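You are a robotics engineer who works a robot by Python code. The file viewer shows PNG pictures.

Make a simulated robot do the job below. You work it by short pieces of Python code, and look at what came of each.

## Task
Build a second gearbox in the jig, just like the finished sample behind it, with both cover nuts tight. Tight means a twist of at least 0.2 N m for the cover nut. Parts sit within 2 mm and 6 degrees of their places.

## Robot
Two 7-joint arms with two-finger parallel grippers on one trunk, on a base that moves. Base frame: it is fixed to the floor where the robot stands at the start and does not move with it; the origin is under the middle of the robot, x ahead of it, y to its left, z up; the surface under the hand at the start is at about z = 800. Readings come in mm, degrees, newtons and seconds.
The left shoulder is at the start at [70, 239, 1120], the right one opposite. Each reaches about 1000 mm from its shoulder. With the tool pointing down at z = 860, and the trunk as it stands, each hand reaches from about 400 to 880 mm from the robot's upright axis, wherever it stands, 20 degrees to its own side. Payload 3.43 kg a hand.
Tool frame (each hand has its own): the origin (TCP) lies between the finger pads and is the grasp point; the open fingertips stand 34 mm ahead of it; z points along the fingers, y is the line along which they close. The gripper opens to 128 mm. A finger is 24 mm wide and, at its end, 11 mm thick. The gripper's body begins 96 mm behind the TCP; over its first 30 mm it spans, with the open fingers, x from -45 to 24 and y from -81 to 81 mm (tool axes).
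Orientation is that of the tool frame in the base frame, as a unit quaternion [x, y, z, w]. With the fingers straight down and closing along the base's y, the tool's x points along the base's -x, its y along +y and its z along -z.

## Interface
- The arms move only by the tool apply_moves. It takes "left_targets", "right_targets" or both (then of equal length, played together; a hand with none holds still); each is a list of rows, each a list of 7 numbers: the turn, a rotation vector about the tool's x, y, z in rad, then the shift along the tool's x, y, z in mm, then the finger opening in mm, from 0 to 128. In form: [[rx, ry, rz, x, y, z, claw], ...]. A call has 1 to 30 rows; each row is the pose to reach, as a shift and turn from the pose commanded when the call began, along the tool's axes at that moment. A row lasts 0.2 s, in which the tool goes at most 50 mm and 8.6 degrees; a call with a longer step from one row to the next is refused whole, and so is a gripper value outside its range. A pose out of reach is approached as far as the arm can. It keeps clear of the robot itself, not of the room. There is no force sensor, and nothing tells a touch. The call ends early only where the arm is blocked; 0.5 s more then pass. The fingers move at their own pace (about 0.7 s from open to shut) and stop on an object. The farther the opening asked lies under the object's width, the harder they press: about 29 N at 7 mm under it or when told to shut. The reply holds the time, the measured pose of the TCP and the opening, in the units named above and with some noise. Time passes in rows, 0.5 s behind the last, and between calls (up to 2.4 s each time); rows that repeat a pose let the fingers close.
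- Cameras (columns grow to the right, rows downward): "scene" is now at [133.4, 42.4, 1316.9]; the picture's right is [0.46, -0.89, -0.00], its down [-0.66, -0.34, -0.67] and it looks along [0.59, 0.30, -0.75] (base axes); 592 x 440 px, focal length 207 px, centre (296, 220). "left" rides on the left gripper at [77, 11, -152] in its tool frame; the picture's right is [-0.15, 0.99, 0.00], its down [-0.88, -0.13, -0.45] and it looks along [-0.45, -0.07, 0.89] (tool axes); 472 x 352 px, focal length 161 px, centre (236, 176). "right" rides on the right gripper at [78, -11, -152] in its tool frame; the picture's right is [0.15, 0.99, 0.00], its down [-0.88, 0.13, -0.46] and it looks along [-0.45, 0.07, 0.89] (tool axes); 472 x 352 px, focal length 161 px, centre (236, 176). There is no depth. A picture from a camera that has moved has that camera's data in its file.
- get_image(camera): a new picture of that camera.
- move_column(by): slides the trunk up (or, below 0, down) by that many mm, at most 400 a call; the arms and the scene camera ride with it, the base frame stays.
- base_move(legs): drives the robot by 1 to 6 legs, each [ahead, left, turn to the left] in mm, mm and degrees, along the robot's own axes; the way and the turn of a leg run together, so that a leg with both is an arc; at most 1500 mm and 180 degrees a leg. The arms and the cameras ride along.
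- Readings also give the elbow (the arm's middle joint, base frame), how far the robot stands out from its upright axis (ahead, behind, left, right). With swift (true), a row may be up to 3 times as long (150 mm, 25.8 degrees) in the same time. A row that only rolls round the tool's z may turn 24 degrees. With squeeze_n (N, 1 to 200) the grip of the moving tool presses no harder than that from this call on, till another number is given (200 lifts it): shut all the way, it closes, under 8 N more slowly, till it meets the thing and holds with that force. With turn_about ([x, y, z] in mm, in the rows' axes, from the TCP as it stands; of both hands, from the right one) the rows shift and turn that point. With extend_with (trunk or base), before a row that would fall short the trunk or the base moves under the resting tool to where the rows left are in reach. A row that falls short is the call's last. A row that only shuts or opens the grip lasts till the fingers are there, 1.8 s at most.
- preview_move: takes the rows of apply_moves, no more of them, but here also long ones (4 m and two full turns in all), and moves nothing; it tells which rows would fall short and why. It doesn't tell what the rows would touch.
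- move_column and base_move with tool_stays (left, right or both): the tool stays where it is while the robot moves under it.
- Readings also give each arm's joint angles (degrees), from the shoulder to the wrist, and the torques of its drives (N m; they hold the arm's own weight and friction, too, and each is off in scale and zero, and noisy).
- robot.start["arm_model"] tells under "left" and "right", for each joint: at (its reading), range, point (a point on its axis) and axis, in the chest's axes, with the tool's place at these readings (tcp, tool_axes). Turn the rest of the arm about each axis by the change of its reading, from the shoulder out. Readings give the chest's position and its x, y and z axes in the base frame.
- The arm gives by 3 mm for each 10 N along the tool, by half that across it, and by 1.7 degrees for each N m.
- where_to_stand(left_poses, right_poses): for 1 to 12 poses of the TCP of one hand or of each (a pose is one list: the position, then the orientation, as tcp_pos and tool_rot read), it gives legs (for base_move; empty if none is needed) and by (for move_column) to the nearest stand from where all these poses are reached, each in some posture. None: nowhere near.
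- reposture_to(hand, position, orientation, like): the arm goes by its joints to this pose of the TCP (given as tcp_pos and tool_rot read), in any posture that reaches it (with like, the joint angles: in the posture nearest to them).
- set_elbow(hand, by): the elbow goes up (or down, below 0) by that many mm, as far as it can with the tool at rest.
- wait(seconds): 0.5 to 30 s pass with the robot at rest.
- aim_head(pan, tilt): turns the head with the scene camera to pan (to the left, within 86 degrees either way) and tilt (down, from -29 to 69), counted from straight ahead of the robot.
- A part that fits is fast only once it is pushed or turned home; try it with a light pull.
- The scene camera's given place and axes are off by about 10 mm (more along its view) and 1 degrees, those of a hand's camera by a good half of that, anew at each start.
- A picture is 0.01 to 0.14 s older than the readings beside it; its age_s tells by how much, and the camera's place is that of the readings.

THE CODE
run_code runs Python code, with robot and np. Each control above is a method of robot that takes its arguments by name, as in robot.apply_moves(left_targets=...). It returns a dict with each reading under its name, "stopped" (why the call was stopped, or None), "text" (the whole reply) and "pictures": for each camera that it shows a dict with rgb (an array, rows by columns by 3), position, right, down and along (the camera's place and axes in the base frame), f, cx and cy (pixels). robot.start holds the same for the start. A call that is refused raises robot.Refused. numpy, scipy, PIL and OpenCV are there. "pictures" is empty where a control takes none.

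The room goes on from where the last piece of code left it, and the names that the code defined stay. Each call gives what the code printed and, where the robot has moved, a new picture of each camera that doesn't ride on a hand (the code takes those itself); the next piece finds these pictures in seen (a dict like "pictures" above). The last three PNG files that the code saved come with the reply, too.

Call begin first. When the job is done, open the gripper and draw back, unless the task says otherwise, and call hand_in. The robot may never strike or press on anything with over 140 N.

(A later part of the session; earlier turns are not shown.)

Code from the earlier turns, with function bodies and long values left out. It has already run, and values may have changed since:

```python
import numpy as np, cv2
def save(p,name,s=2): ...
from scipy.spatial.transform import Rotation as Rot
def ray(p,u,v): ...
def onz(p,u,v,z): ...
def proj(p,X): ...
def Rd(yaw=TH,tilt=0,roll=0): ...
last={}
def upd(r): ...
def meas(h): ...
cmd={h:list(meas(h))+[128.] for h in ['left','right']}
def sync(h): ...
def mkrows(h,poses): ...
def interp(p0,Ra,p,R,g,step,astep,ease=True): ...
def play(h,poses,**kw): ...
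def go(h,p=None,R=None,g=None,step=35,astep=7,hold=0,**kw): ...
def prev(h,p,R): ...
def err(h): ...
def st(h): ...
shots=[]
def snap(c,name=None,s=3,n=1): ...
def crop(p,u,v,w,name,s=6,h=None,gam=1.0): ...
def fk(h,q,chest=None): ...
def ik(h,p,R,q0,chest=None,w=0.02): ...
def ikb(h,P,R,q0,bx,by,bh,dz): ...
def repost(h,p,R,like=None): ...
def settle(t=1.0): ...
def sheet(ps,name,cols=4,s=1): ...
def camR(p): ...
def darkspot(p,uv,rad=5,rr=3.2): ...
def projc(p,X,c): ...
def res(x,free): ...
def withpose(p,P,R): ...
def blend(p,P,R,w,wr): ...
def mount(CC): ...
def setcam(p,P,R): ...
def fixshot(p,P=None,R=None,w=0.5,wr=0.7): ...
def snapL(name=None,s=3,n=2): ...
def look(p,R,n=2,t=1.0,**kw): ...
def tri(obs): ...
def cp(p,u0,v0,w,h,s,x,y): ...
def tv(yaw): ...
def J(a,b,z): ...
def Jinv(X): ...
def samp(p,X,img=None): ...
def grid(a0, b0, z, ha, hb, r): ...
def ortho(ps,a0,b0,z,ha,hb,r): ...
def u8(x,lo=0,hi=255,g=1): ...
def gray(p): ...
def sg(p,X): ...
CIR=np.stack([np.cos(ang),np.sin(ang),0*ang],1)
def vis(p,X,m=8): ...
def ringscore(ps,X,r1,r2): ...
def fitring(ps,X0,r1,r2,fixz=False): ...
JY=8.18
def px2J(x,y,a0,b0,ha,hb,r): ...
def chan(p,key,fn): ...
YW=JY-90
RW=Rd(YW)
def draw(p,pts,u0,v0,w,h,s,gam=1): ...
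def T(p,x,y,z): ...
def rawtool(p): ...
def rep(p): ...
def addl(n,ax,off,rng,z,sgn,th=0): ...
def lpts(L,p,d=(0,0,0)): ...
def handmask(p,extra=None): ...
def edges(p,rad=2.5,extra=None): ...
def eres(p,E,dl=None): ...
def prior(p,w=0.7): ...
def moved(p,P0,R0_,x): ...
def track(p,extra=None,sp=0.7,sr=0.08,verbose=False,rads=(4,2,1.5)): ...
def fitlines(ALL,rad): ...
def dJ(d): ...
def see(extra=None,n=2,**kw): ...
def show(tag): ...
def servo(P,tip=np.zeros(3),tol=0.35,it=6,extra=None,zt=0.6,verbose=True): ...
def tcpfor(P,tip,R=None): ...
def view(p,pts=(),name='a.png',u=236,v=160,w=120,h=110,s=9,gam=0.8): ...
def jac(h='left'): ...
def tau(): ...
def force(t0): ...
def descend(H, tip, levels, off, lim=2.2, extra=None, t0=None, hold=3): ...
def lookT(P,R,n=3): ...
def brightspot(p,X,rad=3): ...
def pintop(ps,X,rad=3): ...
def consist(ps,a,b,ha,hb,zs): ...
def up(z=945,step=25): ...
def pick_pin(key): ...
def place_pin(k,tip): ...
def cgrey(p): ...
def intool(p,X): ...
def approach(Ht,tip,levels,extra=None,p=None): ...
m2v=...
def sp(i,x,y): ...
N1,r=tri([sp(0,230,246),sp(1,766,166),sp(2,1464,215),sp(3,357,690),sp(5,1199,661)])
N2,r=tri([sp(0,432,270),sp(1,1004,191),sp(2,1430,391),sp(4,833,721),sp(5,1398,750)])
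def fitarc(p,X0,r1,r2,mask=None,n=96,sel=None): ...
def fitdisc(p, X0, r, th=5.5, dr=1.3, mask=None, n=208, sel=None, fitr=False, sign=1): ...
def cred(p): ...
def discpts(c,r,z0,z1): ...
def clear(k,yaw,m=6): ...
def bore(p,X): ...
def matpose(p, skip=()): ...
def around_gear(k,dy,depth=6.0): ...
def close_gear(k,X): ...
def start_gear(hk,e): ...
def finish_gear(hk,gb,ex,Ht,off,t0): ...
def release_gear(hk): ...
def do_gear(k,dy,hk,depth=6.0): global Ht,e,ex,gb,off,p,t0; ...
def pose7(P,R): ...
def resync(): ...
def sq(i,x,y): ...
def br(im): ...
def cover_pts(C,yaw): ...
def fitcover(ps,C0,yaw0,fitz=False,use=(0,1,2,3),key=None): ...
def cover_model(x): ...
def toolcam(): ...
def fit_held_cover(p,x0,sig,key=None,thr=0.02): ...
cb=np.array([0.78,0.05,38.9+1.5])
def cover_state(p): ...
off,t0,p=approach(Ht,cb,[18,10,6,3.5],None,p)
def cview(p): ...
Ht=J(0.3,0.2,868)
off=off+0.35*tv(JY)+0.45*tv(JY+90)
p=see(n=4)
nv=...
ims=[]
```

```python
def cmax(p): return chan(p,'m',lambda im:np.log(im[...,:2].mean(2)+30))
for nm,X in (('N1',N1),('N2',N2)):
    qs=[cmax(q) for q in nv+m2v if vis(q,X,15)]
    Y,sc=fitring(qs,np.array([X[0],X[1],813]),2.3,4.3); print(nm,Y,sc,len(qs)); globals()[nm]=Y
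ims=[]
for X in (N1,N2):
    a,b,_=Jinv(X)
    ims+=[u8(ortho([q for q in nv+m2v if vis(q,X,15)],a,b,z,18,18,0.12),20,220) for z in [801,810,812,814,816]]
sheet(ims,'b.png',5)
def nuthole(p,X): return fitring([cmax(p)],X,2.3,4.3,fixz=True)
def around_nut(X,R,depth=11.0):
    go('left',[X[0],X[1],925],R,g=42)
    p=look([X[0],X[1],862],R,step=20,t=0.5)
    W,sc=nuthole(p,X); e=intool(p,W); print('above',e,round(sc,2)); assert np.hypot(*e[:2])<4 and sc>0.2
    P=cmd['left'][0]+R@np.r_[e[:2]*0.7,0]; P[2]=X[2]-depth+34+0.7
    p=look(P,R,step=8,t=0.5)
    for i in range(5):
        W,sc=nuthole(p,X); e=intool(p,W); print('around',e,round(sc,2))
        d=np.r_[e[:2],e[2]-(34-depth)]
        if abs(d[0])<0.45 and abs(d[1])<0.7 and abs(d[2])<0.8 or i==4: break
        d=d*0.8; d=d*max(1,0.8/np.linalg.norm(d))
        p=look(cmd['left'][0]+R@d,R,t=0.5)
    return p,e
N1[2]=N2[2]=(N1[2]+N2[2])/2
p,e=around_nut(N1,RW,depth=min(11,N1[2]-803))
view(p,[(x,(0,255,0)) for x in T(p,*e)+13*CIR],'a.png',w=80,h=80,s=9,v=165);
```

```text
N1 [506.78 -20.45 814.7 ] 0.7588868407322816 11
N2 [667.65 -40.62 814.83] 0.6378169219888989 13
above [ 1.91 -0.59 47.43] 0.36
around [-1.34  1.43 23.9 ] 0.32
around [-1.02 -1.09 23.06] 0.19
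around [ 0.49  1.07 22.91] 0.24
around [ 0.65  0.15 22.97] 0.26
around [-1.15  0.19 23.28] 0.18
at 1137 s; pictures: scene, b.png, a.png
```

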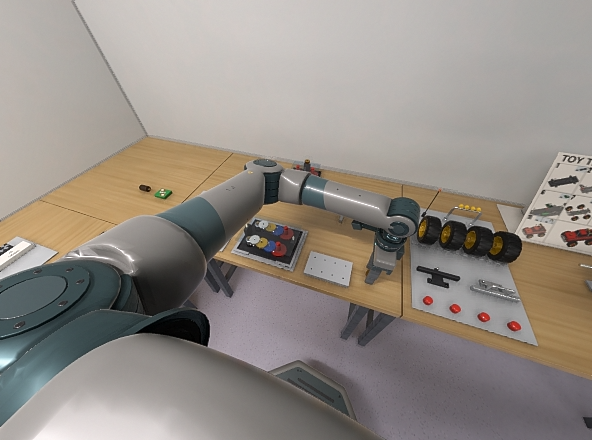

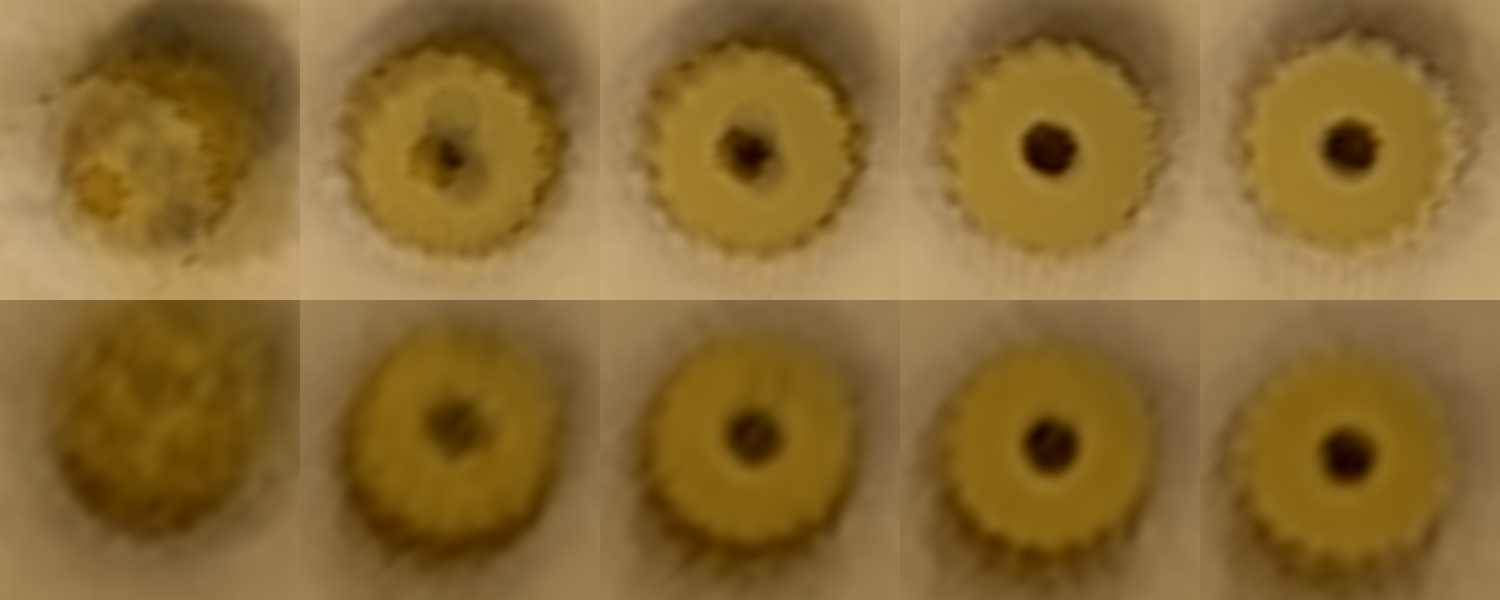

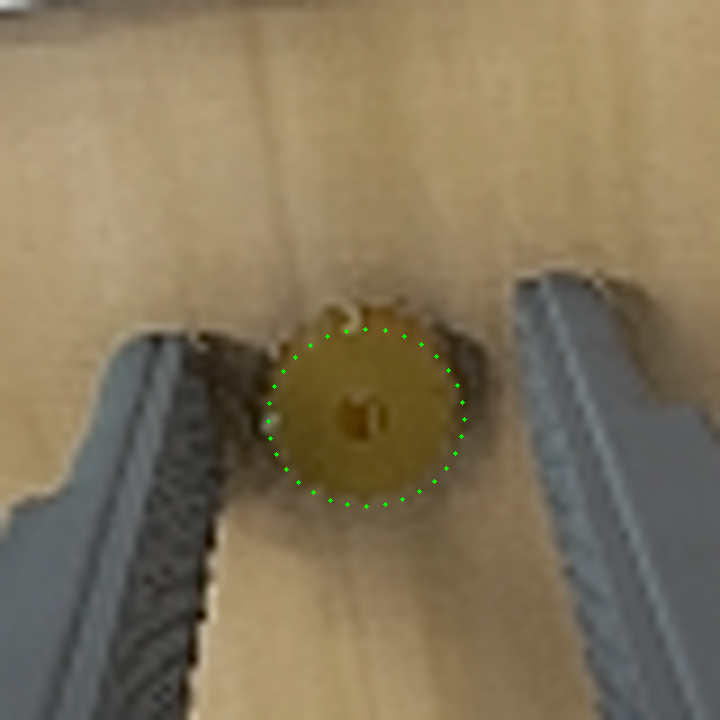

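```python
def cyel(p): return chan(p,'y',lambda im:(im[...,:2].mean(2)-im[...,2])/(im[...,:2].mean(2)+im[...,2]+20))
def nut_in_hand(p,e):
    W,sc=nuthole(p,T(p,*e)); nomask=np.zeros((352,472),np.uint8)
    W2,sc2,fr,r=fitdisc(cyel(p),T(p,*e),12.7,th=14,mask=nomask,fitr=True)
    print('hole',intool(p,W),round(sc,2),'outline',intool(p,W2),round(sc2,2),round(r,2)); return intool(p,W),intool(p,W2)
def grab_nut(X):
    go('left',g=32,hold=1); go('left',g=28,hold=1); go('left',g=0,hold=5)
    p=snapL(n=3); W,sc=nuthole(p,X); e=intool(p,W); print('shut',e,sc,'g',last['left_gripper_width']); nut_in_hand(p,e)
    go('left',cmd['left'][0]+[0,0,15],step=5); up(950); return e
e=grab_nut(N1)
SX=J(0.3,87.45,868); nb=np.array([e[0],0.1,e[2]+14.1])
go('left',tcpfor(SX+[0,0,42],nb),RW,hold=2); go('left',tcpfor(SX+[0,0,22],nb),step=10,hold=4)
p=see(n=4,verbose=True); h1,h2=nut_in_hand(p,e)
view(p,[(x,(0,255,0)) for x in T(p,*h1)+13*CIR]+[(x,(255,0,0)) for x in T(p,*h1)-[0,0,14]+13*CIR]+[(SX,(0,255,255))],'a.png',w=80,h=80,s=11,v=160);
```

```text
shut [-0.74 -0.92 23.49] 0.0515277185860743 g 23.9
hole [-0.74 -0.92 23.49] 0.05 outline [-1.28  0.32 23.49] 0.26 11.62
573 P-cmd [ 0.49 -0.09 -0.14] rot [-0.04  0.08  0.13] dprior [ 0.39 -0.16 -0.18] sd [0.21 0.23 0.3 ] n 156 med 0.20
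hole [-1.2   0.12 23.49] 0.11 outline [ 0.13  0.23 23.49] 0.26 11.82
at 1148 s; pictures: scene, a.png
```

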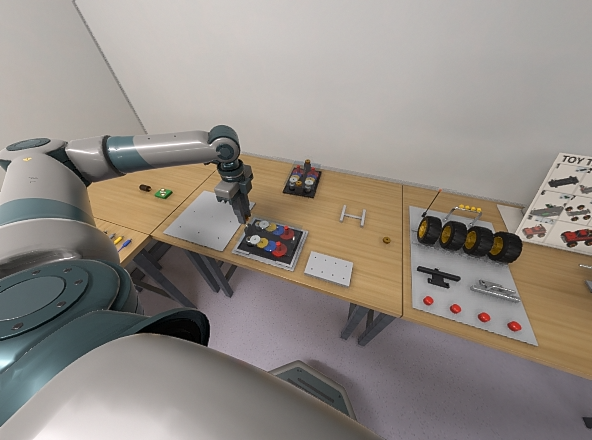

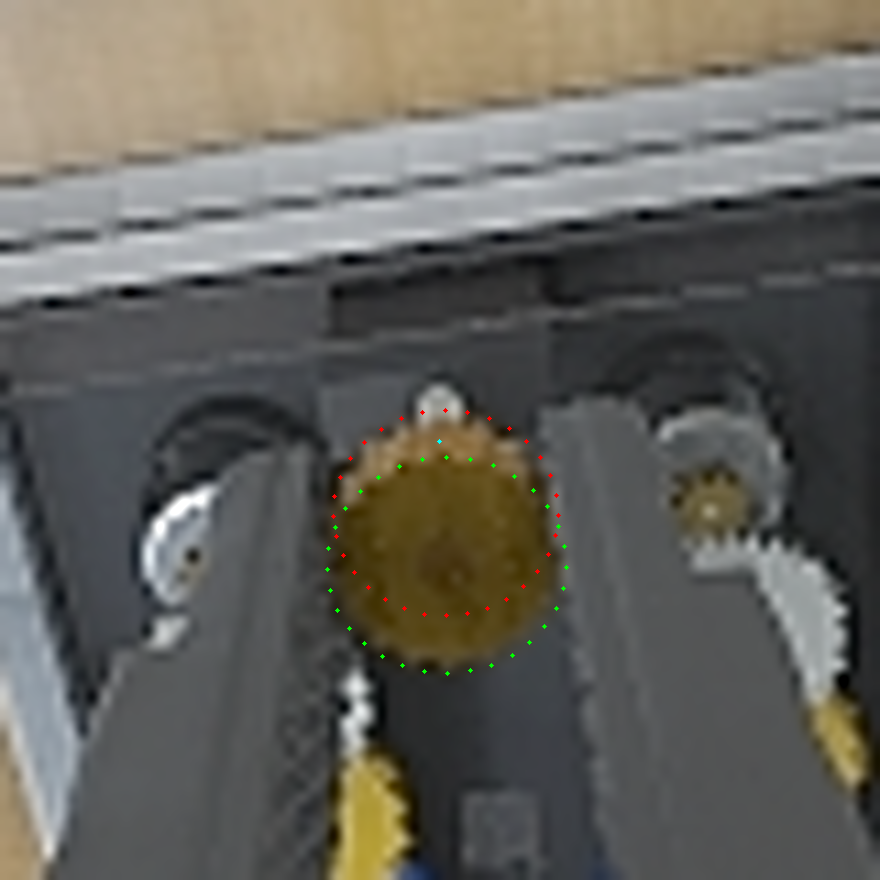

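```python
nb=np.array([-1.2,0.15,23.49+14.1]); ex=None
off,t0,p=approach(SX,nb,[12,7,3.5],None,p)
p,ok=descend(SX,nb,[1.5,0,-1.2,-2.4,-3.6,-5,-6.5,-8,-9.5,-11,-12.5],off,t0=t0,lim=1.6)
print('nut bottom',T(p,*nb)[2])
view(p,[(x,(0,255,0)) for x in T(p,*nb)+[0,0,14.1]+12.7*CIR],'a.png',w=80,h=80,s=11,v=160);
```

```text
hover [0.02 0.18 3.15]
  dz 1.5 real [ 0.15 -0.28  1.17] lag -0.33 rot [-0.06  0.06  0.12] g 23.9 F [0.3 0.1 1.1]
  dz 0.0 real [-0.03 -0.11 -0.66] lag -0.66 rot [-0.04  0.05  0.07] g 23.9 F [ 0.3  0.8 -0. ]
  dz -1.2 real [-0.12  0.03 -0.53] lag 0.67 rot [-0.03  0.05  0.06] g 23.9 F [0.4 0.3 0.7]
  dz -2.4 real [-0.01 -0.73 -1.9 ] lag 0.50 rot [-0.02  0.06  0.08] g 23.9 F [0.3 0.1 1. ]
  dz -3.6 real [-0.08 -0.8  -2.94] lag 0.66 rot [-0.1  -0.01  0.11] g 23.9 F [ 0.8 -1.3  2.2]
  dz -5.0 real [ 0.26 -0.63 -4.54] lag 0.46 rot [-0.12  0.07  0.1 ] g 23.9 F [ 0.1 -2.2  0.3]
  dz -6.5 real [ 0.22 -1.17 -6.85] lag -0.35 rot [-0.06  0.1   0.13] g 23.9 F [ 0.4 -1.1 -0.4]
  dz -8.0 real [ 0.22 -1.18 -6.9 ] lag 1.10 rot [-0.06  0.09  0.13] g 23.9 F [ 1.2 -1.3  3.4]
  dz -9.5 real [ 0.21 -1.21 -6.99] lag 2.51 rot [-0.03  0.06  0.13] g 23.9 F [ 1.2 -1.3  5.4]
nut bottom 861.0144404757806
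at 1160 s; pictures: scene, a.png
```

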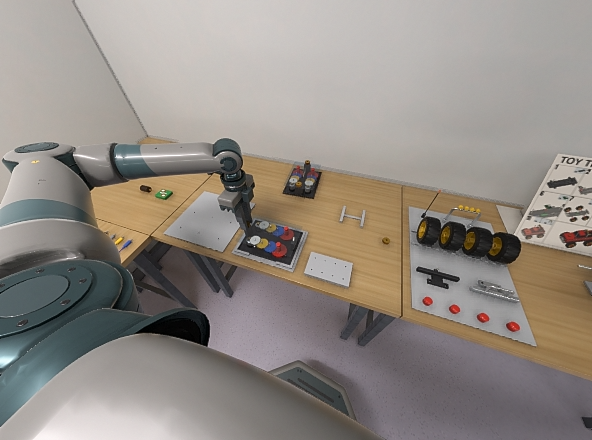

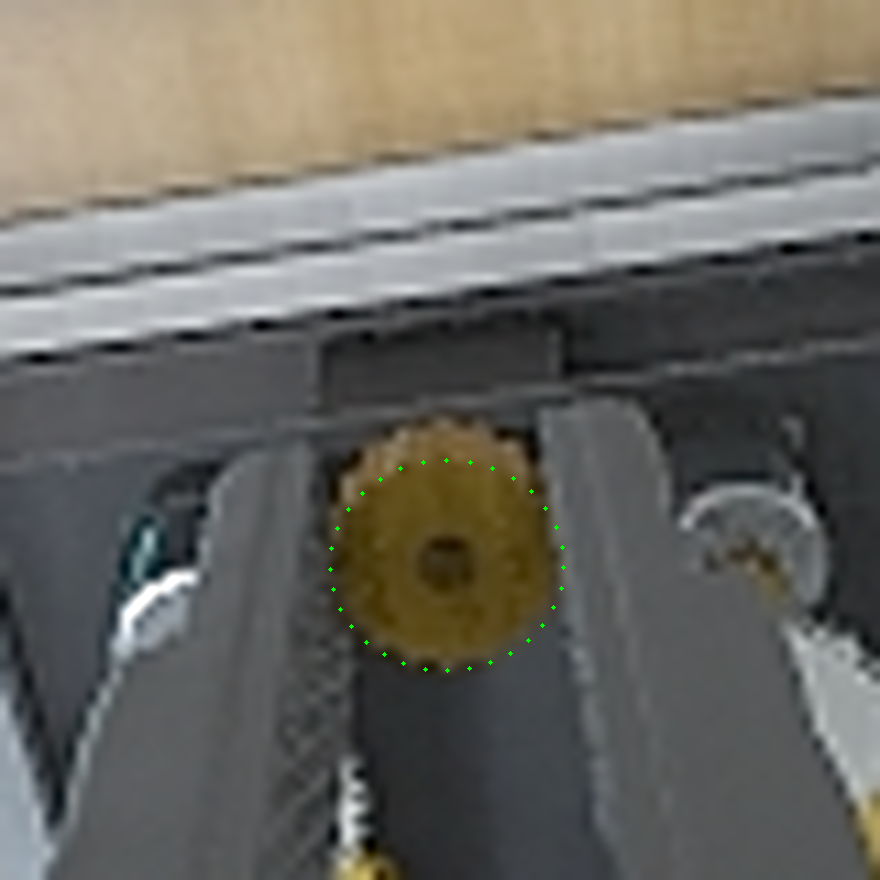

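```python
S=dict(yaw=YW,nb=np.array([-1.0,0.15,37.6]),C=None)
S['C']=cmd['left'][0]+cmd['left'][1]@S['nb']-0.6*tv(JY+90)+0.1*tv(JY); S['C'][2]+=0.8; S['offz']=off[2]+37.6*0+0
S['zb']=(cmd['left'][0]+cmd['left'][1]@S['nb'])[2]-(868-9.5)   # command minus real height in free air
def t7(n=3):
    v=[last['left_joint torques'][6]]
    for i in range(n-1): settle(0.5); v.append(last['left_joint torques'][6])
    return np.mean(v)
def rot_to(yaw,z=None,astep=8,hold=3,g=None,**kw):
    z0=(cmd['left'][0]+cmd['left'][1]@S['nb'])[2]; z=S['C'][2] if z is None else z; S['C'][2]=z
    n=int(max(1,np.ceil(abs(yaw-S['yaw'])/astep))); ps=[]; g=cmd['left'][2] if g is None else g
    for i in range(1,n+1):
        R=Rd(S['yaw']+(yaw-S['yaw'])*i/n); C=np.r_[S['C'][:2],z0+(z-z0)*i/n]; ps.append((C-R@S['nb'],R,g))
    r=play('left',ps+[ps[-1]]*hold,**kw); S['yaw']=yaw; return r
def nutstate(tag='',n=2):
    tq=t7(n); p=see(n=1); X=T(p,*S['nb']); dy=np.degrees(Rot.from_matrix(p['Rt']@cmd['left'][1].T).as_rotvec())
    print(tag,'yaw %.0f'%S['yaw'],'q7 %.0f'%last['left_joint angles'][6],'nut',Jinv(X),'lag %.1f'%(X[2]+S['zb']-S['C'][2]),'rot',dy,'t7 %.2f'%tq,'g',last['left_gripper_width'])
    return p,X,tq,dy[2]
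print(S['zb'])
p,X,tq0,_=nutstate('start',4)
for i in range(7):
    r=rot_to(S['yaw']-20,X[2]+S['zb']-1.5)
    if r['stopped']: break
    p,X,tq,dy=nutstate()
    if abs(tq-tq0)>0.25: break
```

```text
0.06010542044532485
start yaw -82 q7 -34 nut [  0.51  86.44 861.01] lag 1.7 rot [-0.03  0.06  0.13] t7 0.05 g 23.9
 yaw -102 q7 -54 nut [  0.37  86.31 860.33] lag 0.8 rot [0.   0.12 0.31] t7 0.02 g 23.9
 yaw -122 q7 -74 nut [  0.43  86.81 861.47] lag 2.6 rot [-0.03  0.22  0.25] t7 0.01 g 23.9
 yaw -142 q7 -94 nut [  0.54  86.86 861.35] lag 1.4 rot [0.  0.2 0.2] t7 0.04 g 23.9
 yaw -162 q7 -114 nut [  0.32  87.08 861.18] lag 1.3 rot [ 0.06  0.11 -0.04] t7 0.01 g 23.9
 yaw -182 q7 -134 nut [  0.26  87.21 861.06] lag 1.4 rot [ 0.05  0.15 -0.01] t7 0.03 g 23.9
 yaw -202 q7 -154 nut [  0.35  87.52 860.53] lag 1.0 rot [ 0.1   0.12 -0.04] t7 0.04 g 23.9
 yaw -222 q7 -173 nut [  0.25  87.38 860.47] lag 1.4 rot [0.14 0.06 0.19] t7 0.07 g 23.9
at 1174 s; pictures: scene
```

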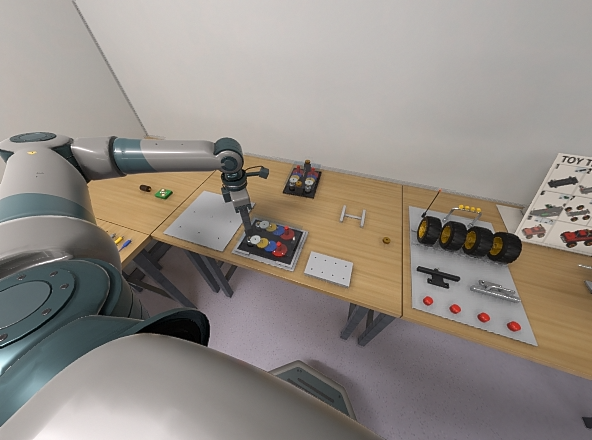

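```python
def regrip(X,yaw=95,C=None,**kw):
    rot_to(S['yaw'],X[2]+S['zb'],hold=1)
    go('left',g=38,hold=4)
    S['nb']=np.array([0,0.15,37.6])
    if C is not None: S['C'][:2]=C[:2]
    rot_to(yaw,astep=8.4,hold=4)
    p=see(n=2); Xn=np.array([SXc[0],SXc[1],X[2]+14.1]); W,sc=nuthole(p,Xn); print('open: nut in tool',intool(p,W),round(sc,2),'world',Jinv(W),'q7',last['left_joint angles'][6])
    go('left',g=30,hold=1,**kw); go('left',g=0,hold=6,**kw); return p
SXc=J(0.3,87.2,0); print(Jinv(S['C']))
p=regrip(X)
view(p,[],'a.png',w=100,h=100,s=8,v=160)
p,X,tq0,_=nutstate('regrip',3)
def stroke(X,tq0,end=-215,step=30,lim=0.18):
    while S['yaw']>end+1:
        r=rot_to(max(S['yaw']-step,end),X[2]+S['zb']-1.3)
        p,X,tq,dy=nutstate()
        if r['stopped'] or abs(tq-tq0)>lim: print('torque up'); return p,X,True
    return p,X,False
p,X,tight=stroke(X,0.03)
```

```text
[ -0.2   87.41 859.09]
open: nut in tool [-0.27 -0.86 24.33] 0.71 world [  0.37  87.35 874.57] q7 143.2
regrip yaw 95 q7 143 nut [ -0.22  87.85 861.44] lag 1.0 rot [0.3  0.11 0.05] t7 0.05 g 23.9
 yaw 65 q7 113 nut [ -0.01  88.1  860.94] lag 0.8 rot [ 0.33 -0.09  0.13] t7 0.09 g 23.9
 yaw 35 q7 84 nut [  0.5   87.58 860.68] lag 1.0 rot [ 0.26 -0.28  0.38] t7 -0.03 g 23.9
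 yaw 5 q7 53 nut [  0.68  86.89 860.97] lag 1.6 rot [ 0.32 -0.08  0.21] t7 0.03 g 23.9
 yaw -25 q7 23 nut [  0.65  86.86 861.02] lag 1.3 rot [ 0.18 -0.15  0.04] t7 0.03 g 23.9
 yaw -55 q7 -6 nut [  0.76  87.2  860.98] lag 1.3 rot [ 0.14 -0.12  0.37] t7 0.03 g 23.9
 yaw -85 q7 -37 nut [  0.77  87.2  861.23] lag 1.5 rot [ 0.15 -0.17  0.1 ] t7 0.04 g 23.9
 yaw -115 q7 -66 nut [  0.65  86.51 861.16] lag 1.2 rot [ 0.15 -0.19  0.27] t7 0.05 g 23.9
 yaw -145 q7 -96 nut [  0.16  86.85 861.38] lag 1.5 rot [ 0.02 -0.21  0.16] t7 0.02 g 23.9
 yaw -175 q7 -127 nut [ -0.17  87.16 861.15] lag 1.1 rot [ 0.01 -0.13 -0.04] t7 -0.01 g 23.9
 yaw -205 q7 -157 nut [ -0.    87.6  860.76] lag 0.9 rot [ 0.19  0.13 -0.15] t7 0.04 g 23.9
 yaw -215 q7 -167 nut [ -0.18  87.5  860.74] lag 1.3 rot [ 0.28  0.09 -0.03] t7 0.01 g 23.9
at 1211 s; pictures: scene, a.png
```

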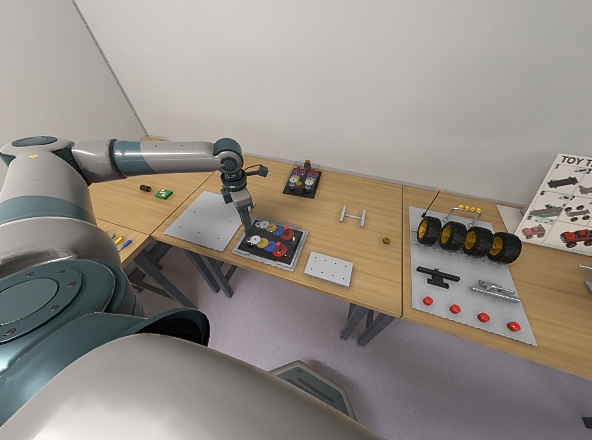

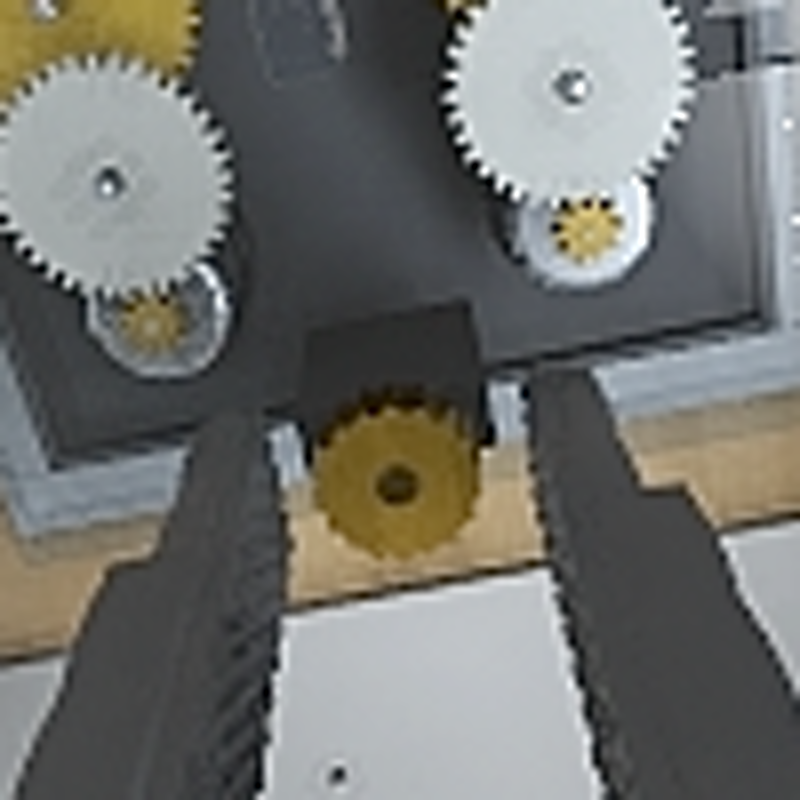

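```python
def nut_z(p,XY,z0):
    W,sc=nuthole(p,np.array([XY[0],XY[1],z0])); d=W-p['position']; h=np.array([XY[0],XY[1],0])-[*p['position'][:2],0]
    t=np.linalg.norm(h)/(d[:2]@h[:2]/np.linalg.norm(h)); return p['position'][2]+t*d[2],sc
q=[s for s in shots if s.get('g',0)>36 and s['id']>573][0]; print('first regrip top z',nut_z(q,SXc,874.5))
S['C'][:2]=J(0.0,87.4,0)[:2]
p=regrip(X-[0,0,0.8]); print('top z',nut_z(p,SXc,874))
p,X,tq0,_=nutstate('regrip',3)
p,X,tight=stroke(X,0.03,step=62)
```

```text
first regrip top z (np.float64(874.9089288672553), np.float64(0.7078946585559152))
open: nut in tool [-0.99  0.2  23.46] 0.72 world [ -0.16  87.73 874.04] q7 143.0
top z (np.float64(874.9509927630902), np.float64(0.7207961962314213))
regrip yaw 95 q7 143 nut [ -0.22  87.14 860.12] lag 0.2 rot [ 0.29  0.19 -0.07] t7 0.07 g 24.0
 yaw 33 q7 81 nut [ -0.4   87.45 859.12] lag 0.3 rot [ 0.27 -0.1  -0.2 ] t7 0.01 g 24.0
 yaw -29 q7 19 nut [  0.5   87.3  859.59] lag 1.8 rot [ 0.25 -0.   -0.09] t7 0.04 g 24.0
 yaw -91 q7 -42 nut [  0.81  86.68 859.72] lag 1.4 rot [ 0.05 -0.19  0.27] t7 0.00 g 24.0
 yaw -153 q7 -105 nut [  0.62  86.68 859.82] lag 1.4 rot [-0.01 -0.17  0.22] t7 0.00 g 24.0
 yaw -215 q7 -167 nut [  0.92  86.84 859.11] lag 0.6 rot [-0.01 -0.04  0.05] t7 0.03 g 24.0
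at 1239 s; pictures: scene
```

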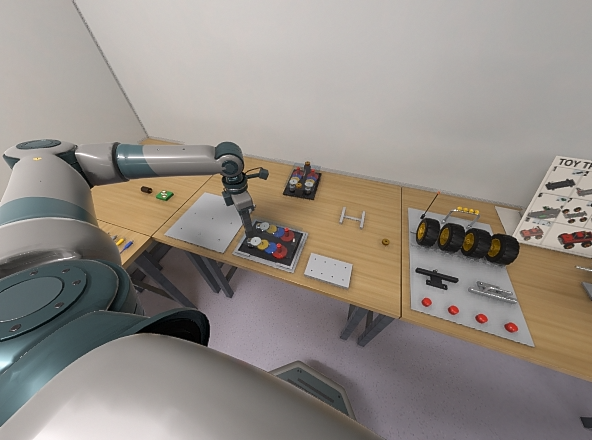

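```python
def stroke(X,tq0,end=-215,step=30,lim=0.18,press=1.3):
    while S['yaw']>end+1:
        r=rot_to(max(S['yaw']-step,end),X[2]+S['zb']-press)
        p,X,tq,dy=nutstate()
        if r['stopped'] or abs(tq-tq0)>lim: print('torque up'); return p,X,True
    return p,X,False
for i in range(2):
    p=regrip(X); zt,_=nut_z(p,SXc,874); print('top z',zt)
    p,X,tq0,_=nutstate('regrip',2)
    p,X,tight=stroke(X,0.03,step=62,press=2.5)
    if tight: break
```

```text
open: nut in tool [-1.06 -0.49 23.02] 0.6 world [  0.23  87.4  873.21] q7 143.2
top z 873.567190251869
regrip yaw 95 q7 144 nut [ -0.18  86.51 859.09] lag -0.0 rot [0.28 0.12 0.11] t7 0.11 g 24.2
 yaw 33 q7 81 nut [ -0.1   87.11 858.05] lag 1.5 rot [ 0.12 -0.05 -0.05] t7 0.01 g 24.2
 yaw -29 q7 19 nut [  0.16  87.75 858.32] lag 2.8 rot [ 0.25 -0.05  0.01] t7 -0.01 g 24.2
 yaw -91 q7 -43 nut [  1.26  87.33 858.6 ] lag 2.8 rot [ 0.11 -0.24  0.25] t7 0.03 g 24.2
 yaw -153 q7 -105 nut [  1.71  86.91 858.82] lag 2.7 rot [-0.03 -0.25  0.17] t7 0.03 g 24.2
 yaw -215 q7 -166 nut [  0.68  86.55 857.96] lag 1.6 rot [0.09 0.03 0.27] t7 0.00 g 24.2
open: nut in tool [ 0.38  0.42 23.73] 0.57 world [ -0.21  87.61 872.06] q7 142.5
top z 872.7072085270156
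regrip yaw 95 q7 143 nut [ -0.03  87.27 858.32] lag 0.4 rot [ 0.19 -0.07  0.31] t7 0.06 g 23.8
 yaw 33 q7 81 nut [ -0.12  87.51 857.24] lag 1.4 rot [ 0.04 -0.19  0.11] t7 0.03 g 23.8
 yaw -29 q7 19 nut [  0.11  87.65 857.3 ] lag 2.6 rot [ 0.28 -0.04  0.14] t7 -0.01 g 23.8
 yaw -91 q7 -43 nut [  0.67  86.62 857.29] lag 2.5 rot [ 0.08 -0.08  0.04] t7 -0.04 g 23.8
 yaw -153 q7 -105 nut [  0.33  86.67 857.42] lag 2.6 rot [ 0.16 -0.23 -0.1 ] t7 0.01 g 23.8
 yaw -215 q7 -167 nut [  0.2   86.81 857.18] lag 2.3 rot [-0.01 -0.06  0.12] t7 0.00 g 23.8
at 1295 s; pictures: scene
```

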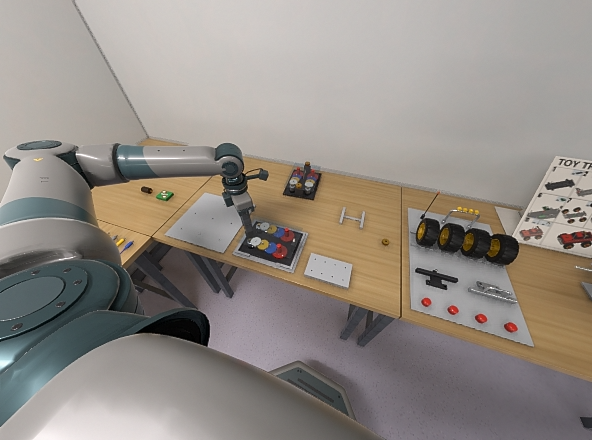

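```python
p=regrip(X,squeeze_n=16); zt,_=nut_z(p,SXc,872); print('top z',zt)
p,X,tq0,_=nutstate('regrip',2)
p,X,tight=stroke(X,0.03,step=20,press=1.5,lim=0.13)
```

```text
open: nut in tool [-0.5  -0.94 24.27] 0.55 world [  0.2   87.25 871.28] q7 142.9
top z 871.3346839398463
regrip yaw 95 q7 143 nut [ -0.14  87.1  857.94] lag 0.8 rot [0.22 0.18 0.25] t7 0.07 g 24.1
 yaw 75 q7 123 nut [ -0.3   87.59 857.32] lag 0.9 rot [0.23 0.04 0.05] t7 0.00 g 24.1
 yaw 55 q7 103 nut [ -0.17  87.59 857.05] lag 1.2 rot [ 0.35 -0.06  0.35] t7 0.00 g 24.1
 yaw 35 q7 83 nut [ -0.2   87.24 856.75] lag 1.2 rot [ 0.27 -0.02  0.11] t7 0.05 g 23.7
 yaw 15 q7 63 nut [ -0.47  87.21 856.18] lag 0.9 rot [ 0.44 -0.01  0.15] t7 -0.05 g 23.7
 yaw -5 q7 44 nut [ -0.28  87.03 855.9 ] lag 1.2 rot [ 0.64 -0.04  0.49] t7 -0.08 g 23.7
 yaw -25 q7 24 nut [ -0.03  87.58 855.32] lag 0.9 rot [ 0.43 -0.11  0.22] t7 -0.07 g 24.3
 yaw -45 q7 4 nut [ -0.16  87.45 854.92] lag 1.1 rot [0.35 0.04 0.52] t7 -0.03 g 24.3
 yaw -65 q7 -16 nut [  0.44  86.76 854.43] lag 1.0 rot [ 0.46 -0.04  0.31] t7 -0.11 g 23.8
torque up
at 1324 s; pictures: scene
```

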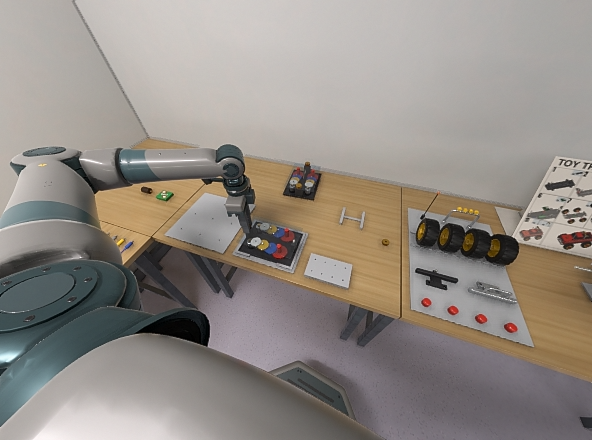

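```python
rot_to(S['yaw'],X[2]+S['zb'],hold=1)
go('left',g=38,hold=4,squeeze_n=200)
rot_to(-30,856.3+S['zb'],hold=4)
p=see(n=2); print('top z',nut_z(p,SXc,871)); W,sc=nuthole(p,np.r_[SXc[:2],870.6]); print(intool(p,W))
base=t7(8); print('open t7',base)
go('left',g=30,hold=1); go('left',g=0,hold=6)
p,X,tq,dy=nutstate('grip',6)
for i in range(8):
    rot_to(S['yaw']-3,X[2]+S['zb'] if i==0 else None)
    p,X,tq,dy=nutstate('',6)
```

```text
top z (np.float64(870.9570431435318), np.float64(0.562086330181927))
[-1.3  -0.1  23.13]
open t7 0.07500000000000001
grip yaw -30 q7 18 nut [ -0.5   87.53 856.43] lag 0.1 rot [0.22 0.01 0.23] t7 0.06 g 24.5
 yaw -33 q7 15 nut [ -0.47  87.6  856.38] lag -0.1 rot [0.21 0.02 0.21] t7 -0.02 g 24.5
 yaw -36 q7 12 nut [ -0.31  87.56 856.32] lag -0.1 rot [0.22 0.04 0.17] t7 -0.01 g 24.5
 yaw -39 q7 9 nut [ -0.23  88.21 856.59] lag 0.2 rot [0.27 0.01 0.13] t7 -0.02 g 24.5
 yaw -42 q7 6 nut [ -0.2   87.6  856.63] lag 0.2 rot [0.28 0.06 0.16] t7 -0.02 g 24.5
 yaw -45 q7 3 nut [ -0.12  87.57 856.53] lag 0.1 rot [0.29 0.07 0.25] t7 -0.02 g 24.5
 yaw -48 q7 0 nut [ -0.13  87.43 856.35] lag -0.1 rot [0.3  0.02 0.2 ] t7 -0.04 g 24.5
 yaw -51 q7 -3 nut [ -0.04  87.46 856.61] lag 0.2 rot [0.28 0.06 0.18] t7 -0.03 g 24.5
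 yaw -54 q7 -6 nut [  0.04  87.45 856.62] lag 0.2 rot [0.3  0.05 0.19] t7 -0.04 g 24.5
at 1364 s; pictures: scene
```

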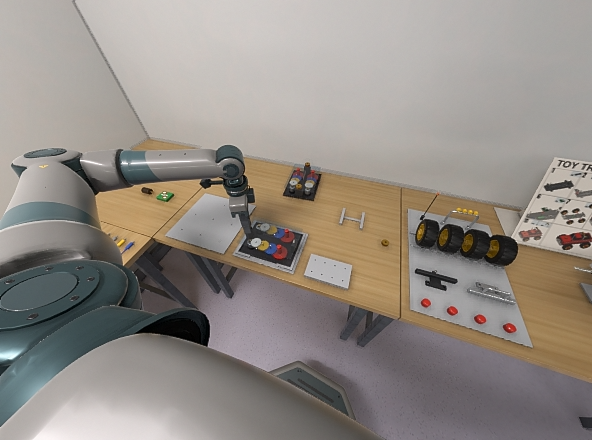

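```python
def unwrap(p,ztop=870.8,r=np.arange(9,16,0.1)):
    W,sc=nuthole(p,np.r_[SXc[:2],ztop]); an=np.radians(np.arange(0,360,0.4))
    X=W+r[:,None,None]*np.stack([np.cos(an),np.sin(an),0*an],1)[None]
    return samp(p,X)[0]
rec=shots[-19:]
ims=[view(q,[],None,w=36,h=36,s=8,v=169,gam=0.7) for q in rec]
for im,q in zip(ims,rec): cv2.putText(im,'%.0f g%.0f'%(np.degrees(np.arctan2(-q['cmd'][1][1,0],-q['cmd'][1][0,0])),q['g']),(5,20),0,0.6,(255,255,255),2)
sheet(ims,'a.png',6)
```

```text
at 1364 s; pictures: a.png
```

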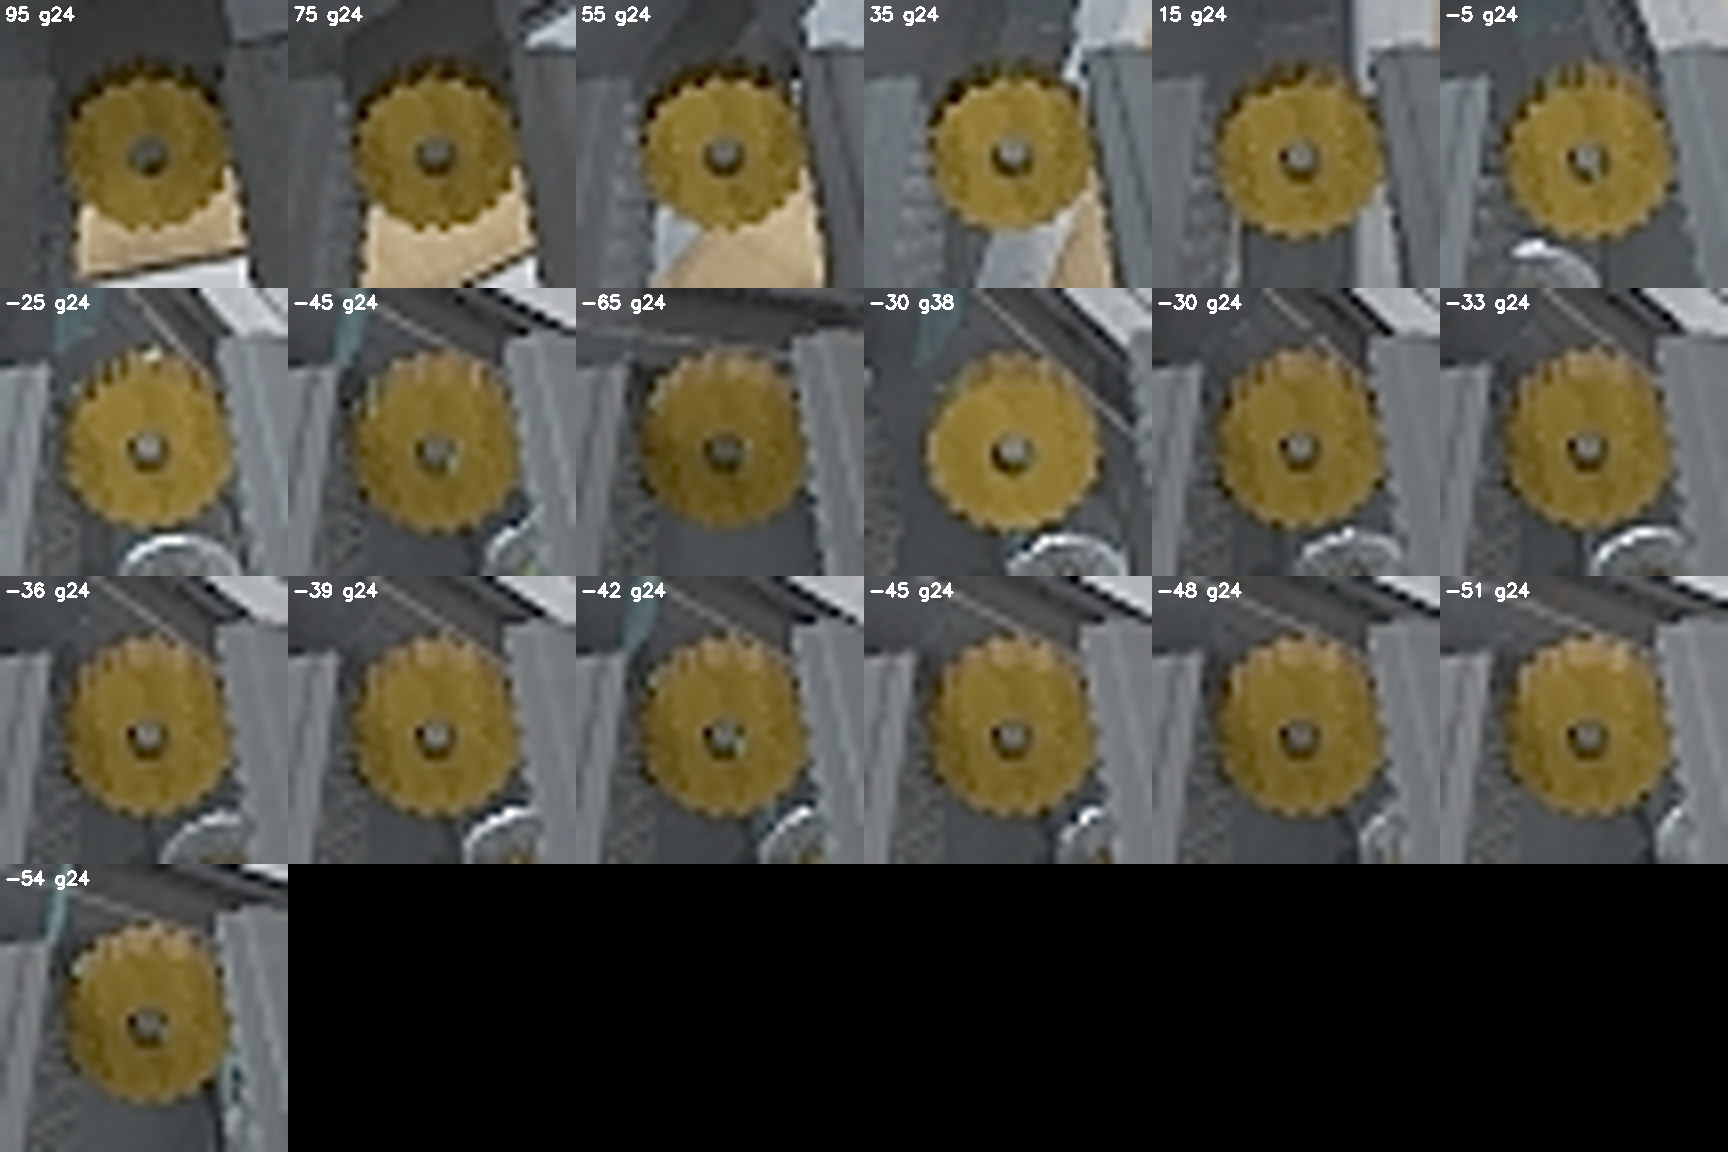

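```python
def knurl(p,ztop=870.8,N=None):
    W,sc=nuthole(p,np.r_[SXc[:2],ztop]); an=np.radians(np.arange(180-62,180+62,1.0))
    dirs=(p['Rt']@np.stack([np.cos(an),np.sin(an),0*an])).T
    q=chan(p,'y',lambda im:(im[...,:2].mean(2)-im[...,2])+0.5*im[...,0])
    v=np.mean([sg(q,W+r*dirs) for r in (11.9,12.4,12.9)],0); v=v-np.polyval(np.polyfit(an-np.pi,v,4),an-np.pi); v=v*np.hanning(len(v))
    if N is None: return [(n,round(abs((v*np.exp(-1j*n*an)).sum()))) for n in range(14,28)]
    c=(v*np.exp(-1j*N*an)).sum(); return np.degrees(np.angle(c))/N,abs(c)
print(knurl(shots[-1])); print(knurl(rec[9]))
print([np.round(knurl(q,N=20),1).tolist() for q in rec])
for i in range(8):
    r=rot_to(S['yaw']-8,None)
    p,X,tq,dy=nutstate('',6); print('    knurl',np.round(knurl(p,N=20),1))
    if r['stopped'] or tq<-0.25: break
```

```text
[(14, 60), (15, 94), (16, 132), (17, 167), (18, 188), (19, 189), (20, 169), (21, 133), (22, 89), (23, 48), (24, 17), (25, 11), (26, 16), (27, 12)]
[(14, 87), (15, 157), (16, 239), (17, 306), (18, 334), (19, 312), (20, 244), (21, 153), (22, 67), (23, 33), (24, 53), (25, 58), (26, 51), (27, 43)]
[[7.1, 250.2], [7.0, 463.8], [7.0, 249.9], [-5.7, 157.4], [7.6, 243.0], [-6.3, 252.9], [4.7, 250.8], [2.2, 154.1], [1.1, 77.4], [5.5, 244.0], [4.2, 232.2], [4.6, 201.7], [4.1, 215.4], [4.5, 222.0], [5.6, 199.1], [4.5, 232.9], [4.5, 210.2], [4.9, 221.4], [5.2, 168.8]]
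 yaw -62 q7 -14 nut [  0.22  87.27 856.54] lag 0.1 rot [0.29 0.04 0.22] t7 -0.02 g 24.5
    knurl [ 5.9 98.8]
 yaw -70 q7 -22 nut [  0.43  86.94 856.49] lag 0.1 rot [0.36 0.06 0.28] t7 -0.02 g 24.5
    knurl [ 7.7 97.2]
 yaw -78 q7 -30 nut [  0.59  86.69 856.55] lag 0.1 rot [0.36 0.   0.35] t7 -0.02 g 24.5
    knurl [-5.7 92.1]
 yaw -86 q7 -37 nut [  0.73  86.32 856.53] lag 0.1 rot [0.3  0.05 0.4 ] t7 -0.04 g 24.4
    knurl [  0.9 129.6]
 yaw -94 q7 -45 nut [  0.68  86.4  856.27] lag -0.2 rot [0.25 0.05 0.33] t7 -0.04 g 23.4
    knurl [  8.  147.2]
 yaw -102 q7 -53 nut [  0.77  86.81 856.29] lag -0.1 rot [ 0.28 -0.02  0.38] t7 -0.05 g 23.4
    knurl [ -3.8 361.2]
 yaw -110 q7 -62 nut [  0.55  87.28 857.55] lag 1.1 rot [ 0.31 -0.05  0.3 ] t7 -0.05 g 23.3
    knurl [ -1.6 478.1]
 yaw -118 q7 -69 nut [  0.78  86.77 857.6 ] lag 1.2 rot [ 0.21 -0.07  0.4 ] t7 -0.05 g 23.9
    knurl [  5.  653.8]
at 1391 s; pictures: scene
```

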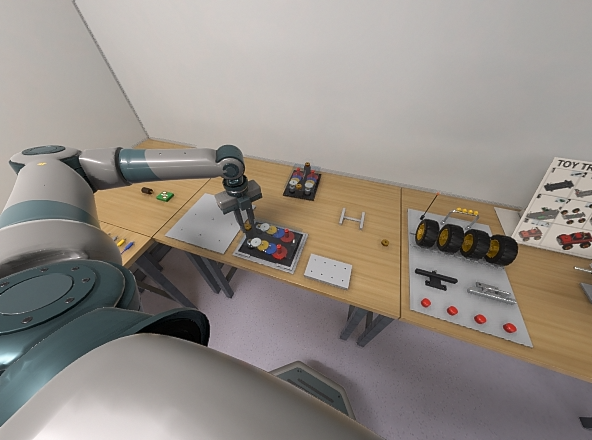

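```python
def quick(d,astep=4):
    t_=last['time_s']; r=rot_to(S['yaw']+d,None,astep=astep,hold=0)
    Rm=meas('left')[1]; dy=np.degrees(Rot.from_matrix(Rm@cmd['left'][1].T).as_rotvec())[2]
    return 'dt %.1f t7 %.2f dyaw %.2f g %.1f'%(last['time_s']-t_,last['left_joint torques'][6],dy,last['left_gripper_width'])
for i in range(6):
    a=quick(-8); v=[]
    for j in range(3): settle(0.5); v.append(last['left_joint torques'][6])
    print(S['yaw'],a,v)
p,X,tq,dy=nutstate('',3)
```

```text
-126 dt 0.9 t7 -0.22 dyaw 0.67 g 24.0 [-0.04, 0.0, 0.08]
-134 dt 0.8 t7 -0.14 dyaw 0.77 g 24.0 [-0.16, -0.03, -0.02]
-142 dt 1.0 t7 -0.15 dyaw 0.43 g 23.9 [-0.05, 0.01, 0.0]
-150 dt 1.1 t7 -0.06 dyaw 0.38 g 23.7 [-0.03, -0.01, -0.04]
-158 dt 0.8 t7 -0.25 dyaw 0.96 g 23.7 [-0.08, -0.06, -0.05]
-166 dt 1.0 t7 -0.13 dyaw 0.36 g 23.7 [-0.06, -0.01, -0.01]
 yaw -166 q7 -118 nut [  0.7   87.03 857.  ] lag 0.6 rot [ 0.27 -0.04  0.29] t7 -0.01 g 23.7
at 1407 s; pictures: scene
```

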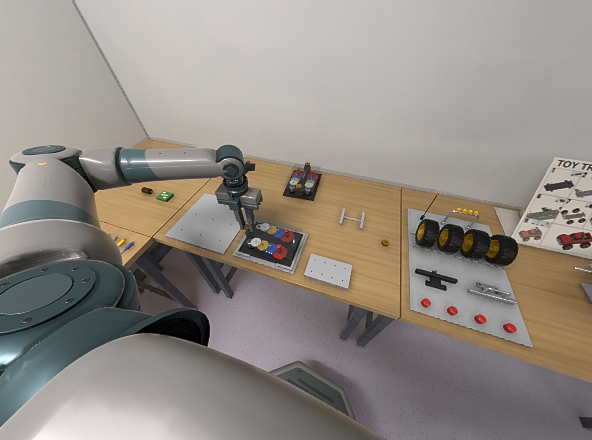

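```python
def yawof(p): return np.degrees(np.arctan2(-p['Rt'][1,0],-p['Rt'][0,0]))
def nutang(p,ztop=870.8):
    ph,amp=knurl(p,ztop,N=18); return (ph+yawof(p))%20,amp   # tool z points down, so phase adds to yaw
for q in shots[-18:]: print(q['id'],round(yawof(q)),np.round(knurl(q,N=18),1),round(nutang(q)[0],1))
go('left',g=38,hold=4)
rot_to(-100,856.5+S['zb'],hold=3)
for i in range(6):
    a=quick(-8); settle(0.5); print('open',S['yaw'],a,last['left_joint torques'][6])
p=see(n=3); print(nutang(p),nut_z(p,SXc,871))
```

```text
639 -30 [  4.9 266.9] 15.2
640 -33 [  5.1 238.9] 12.3
641 -36 [  4.8 260.8] 9.0
642 -39 [  5.2 257.5] 6.3
643 -42 [  6.2 224. ] 4.4
644 -45 [  4.9 274.8] 0.2
645 -48 [  5.  254.7] 17.2
646 -51 [  4.9 244.5] 14.1
647 -54 [  5.3 187.8] 11.5
648 -62 [  6.1 134.3] 4.3
649 -70 [  8.6 116.2] 18.9
650 -78 [ -5.4 126.9] 16.9
651 -86 [  1.7 158.8] 16.1
652 -94 [  9.1 190.7] 15.4
653 -102 [ -3.8 473.4] 14.6
654 -110 [ -1.6 619.4] 8.7
655 -118 [  4.8 827.6] 7.2
656 -166 [ 4.3 17.8] 18.6
open -108 dt 1.0 t7 0.04 dyaw 0.27 g 38.7 0.2
open -116 dt 0.8 t7 0.00 dyaw 0.42 g 38.7 0.08
open -124 dt 1.1 t7 0.04 dyaw 0.21 g 38.7 0.09
open -132 dt 1.0 t7 -0.01 dyaw 0.41 g 38.7 0.1
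open -140 dt 0.9 t7 0.07 dyaw 0.24 g 38.7 0.12
open -148 dt 0.9 t7 0.00 dyaw 0.41 g 38.7 0.12
(np.float64(2.9136986758587398), np.float64(265.73683849113945)) (np.float64(870.808621511109), np.float64(0.895162714559028))
at 1420 s; pictures: scene
```

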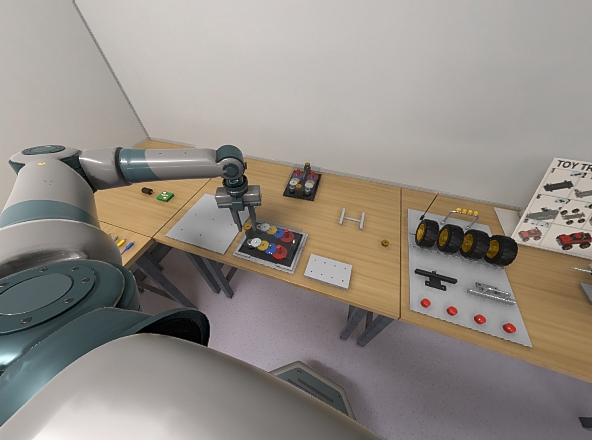

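```python
def measure_nut(yaw=-148):
    rot_to(yaw,hold=4); p=see(n=4); a,amp=nutang(p); print('nut angle %.1f amp %.0f top z %.2f'%(a,amp,nut_z(p,SXc,871)[0])); return p
def hard_stroke(y0,y1,log=True):
    rot_to(y0,856.6+S['zb'],astep=8.4,hold=4)
    go('left',g=30,hold=1); go('left',g=0,hold=6); out=[]
    while S['yaw']>y1+1: out.append(quick(-24,astep=8))
    print(*out,sep='\n'); nutstate('end',1)
    go('left',g=38,hold=4)
S['C'][:2]=J(0.2,87.3,0)[:2]
p0_=measure_nut()
hard_stroke(-28,-148); p1_=measure_nut()
hard_stroke(-45,-165); p2_=measure_nut()
sheet([view(q,[],None,w=40,h=40,s=12,v=169,gam=0.7) for q in (p0_,p1_,p2_)],'a.png',3)
```

```text
nut angle 2.7 amp 308 top z 870.70
dt 1.2 t7 -0.15 dyaw 0.41 g 24.0
dt 1.2 t7 -0.17 dyaw 0.54 g 23.6
dt 1.2 t7 -0.20 dyaw 0.43 g 23.9
dt 1.2 t7 -0.18 dyaw 0.46 g 23.9
dt 1.1 t7 -0.13 dyaw 0.41 g 23.6
end yaw -148 q7 -100 nut [  0.61  86.7  857.52] lag 0.9 rot [ 0.   -0.01  0.38] t7 -0.13 g 23.6
nut angle 18.5 amp 672 top z 871.94
dt 1.2 t7 -0.11 dyaw 0.44 g 23.4
dt 1.3 t7 -0.20 dyaw 0.73 g 23.9
dt 1.2 t7 -0.16 dyaw 0.18 g 23.8
dt 1.2 t7 -0.19 dyaw 0.77 g 24.0
dt 1.1 t7 -0.19 dyaw 0.40 g 23.7
end yaw -165 q7 -117 nut [  0.31  86.48 857.79] lag 1.2 rot [-0.1  -0.02  0.4 ] t7 -0.19 g 23.7
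nut angle 10.8 amp 386 top z 871.85
at 1451 s; pictures: scene, a.png
```

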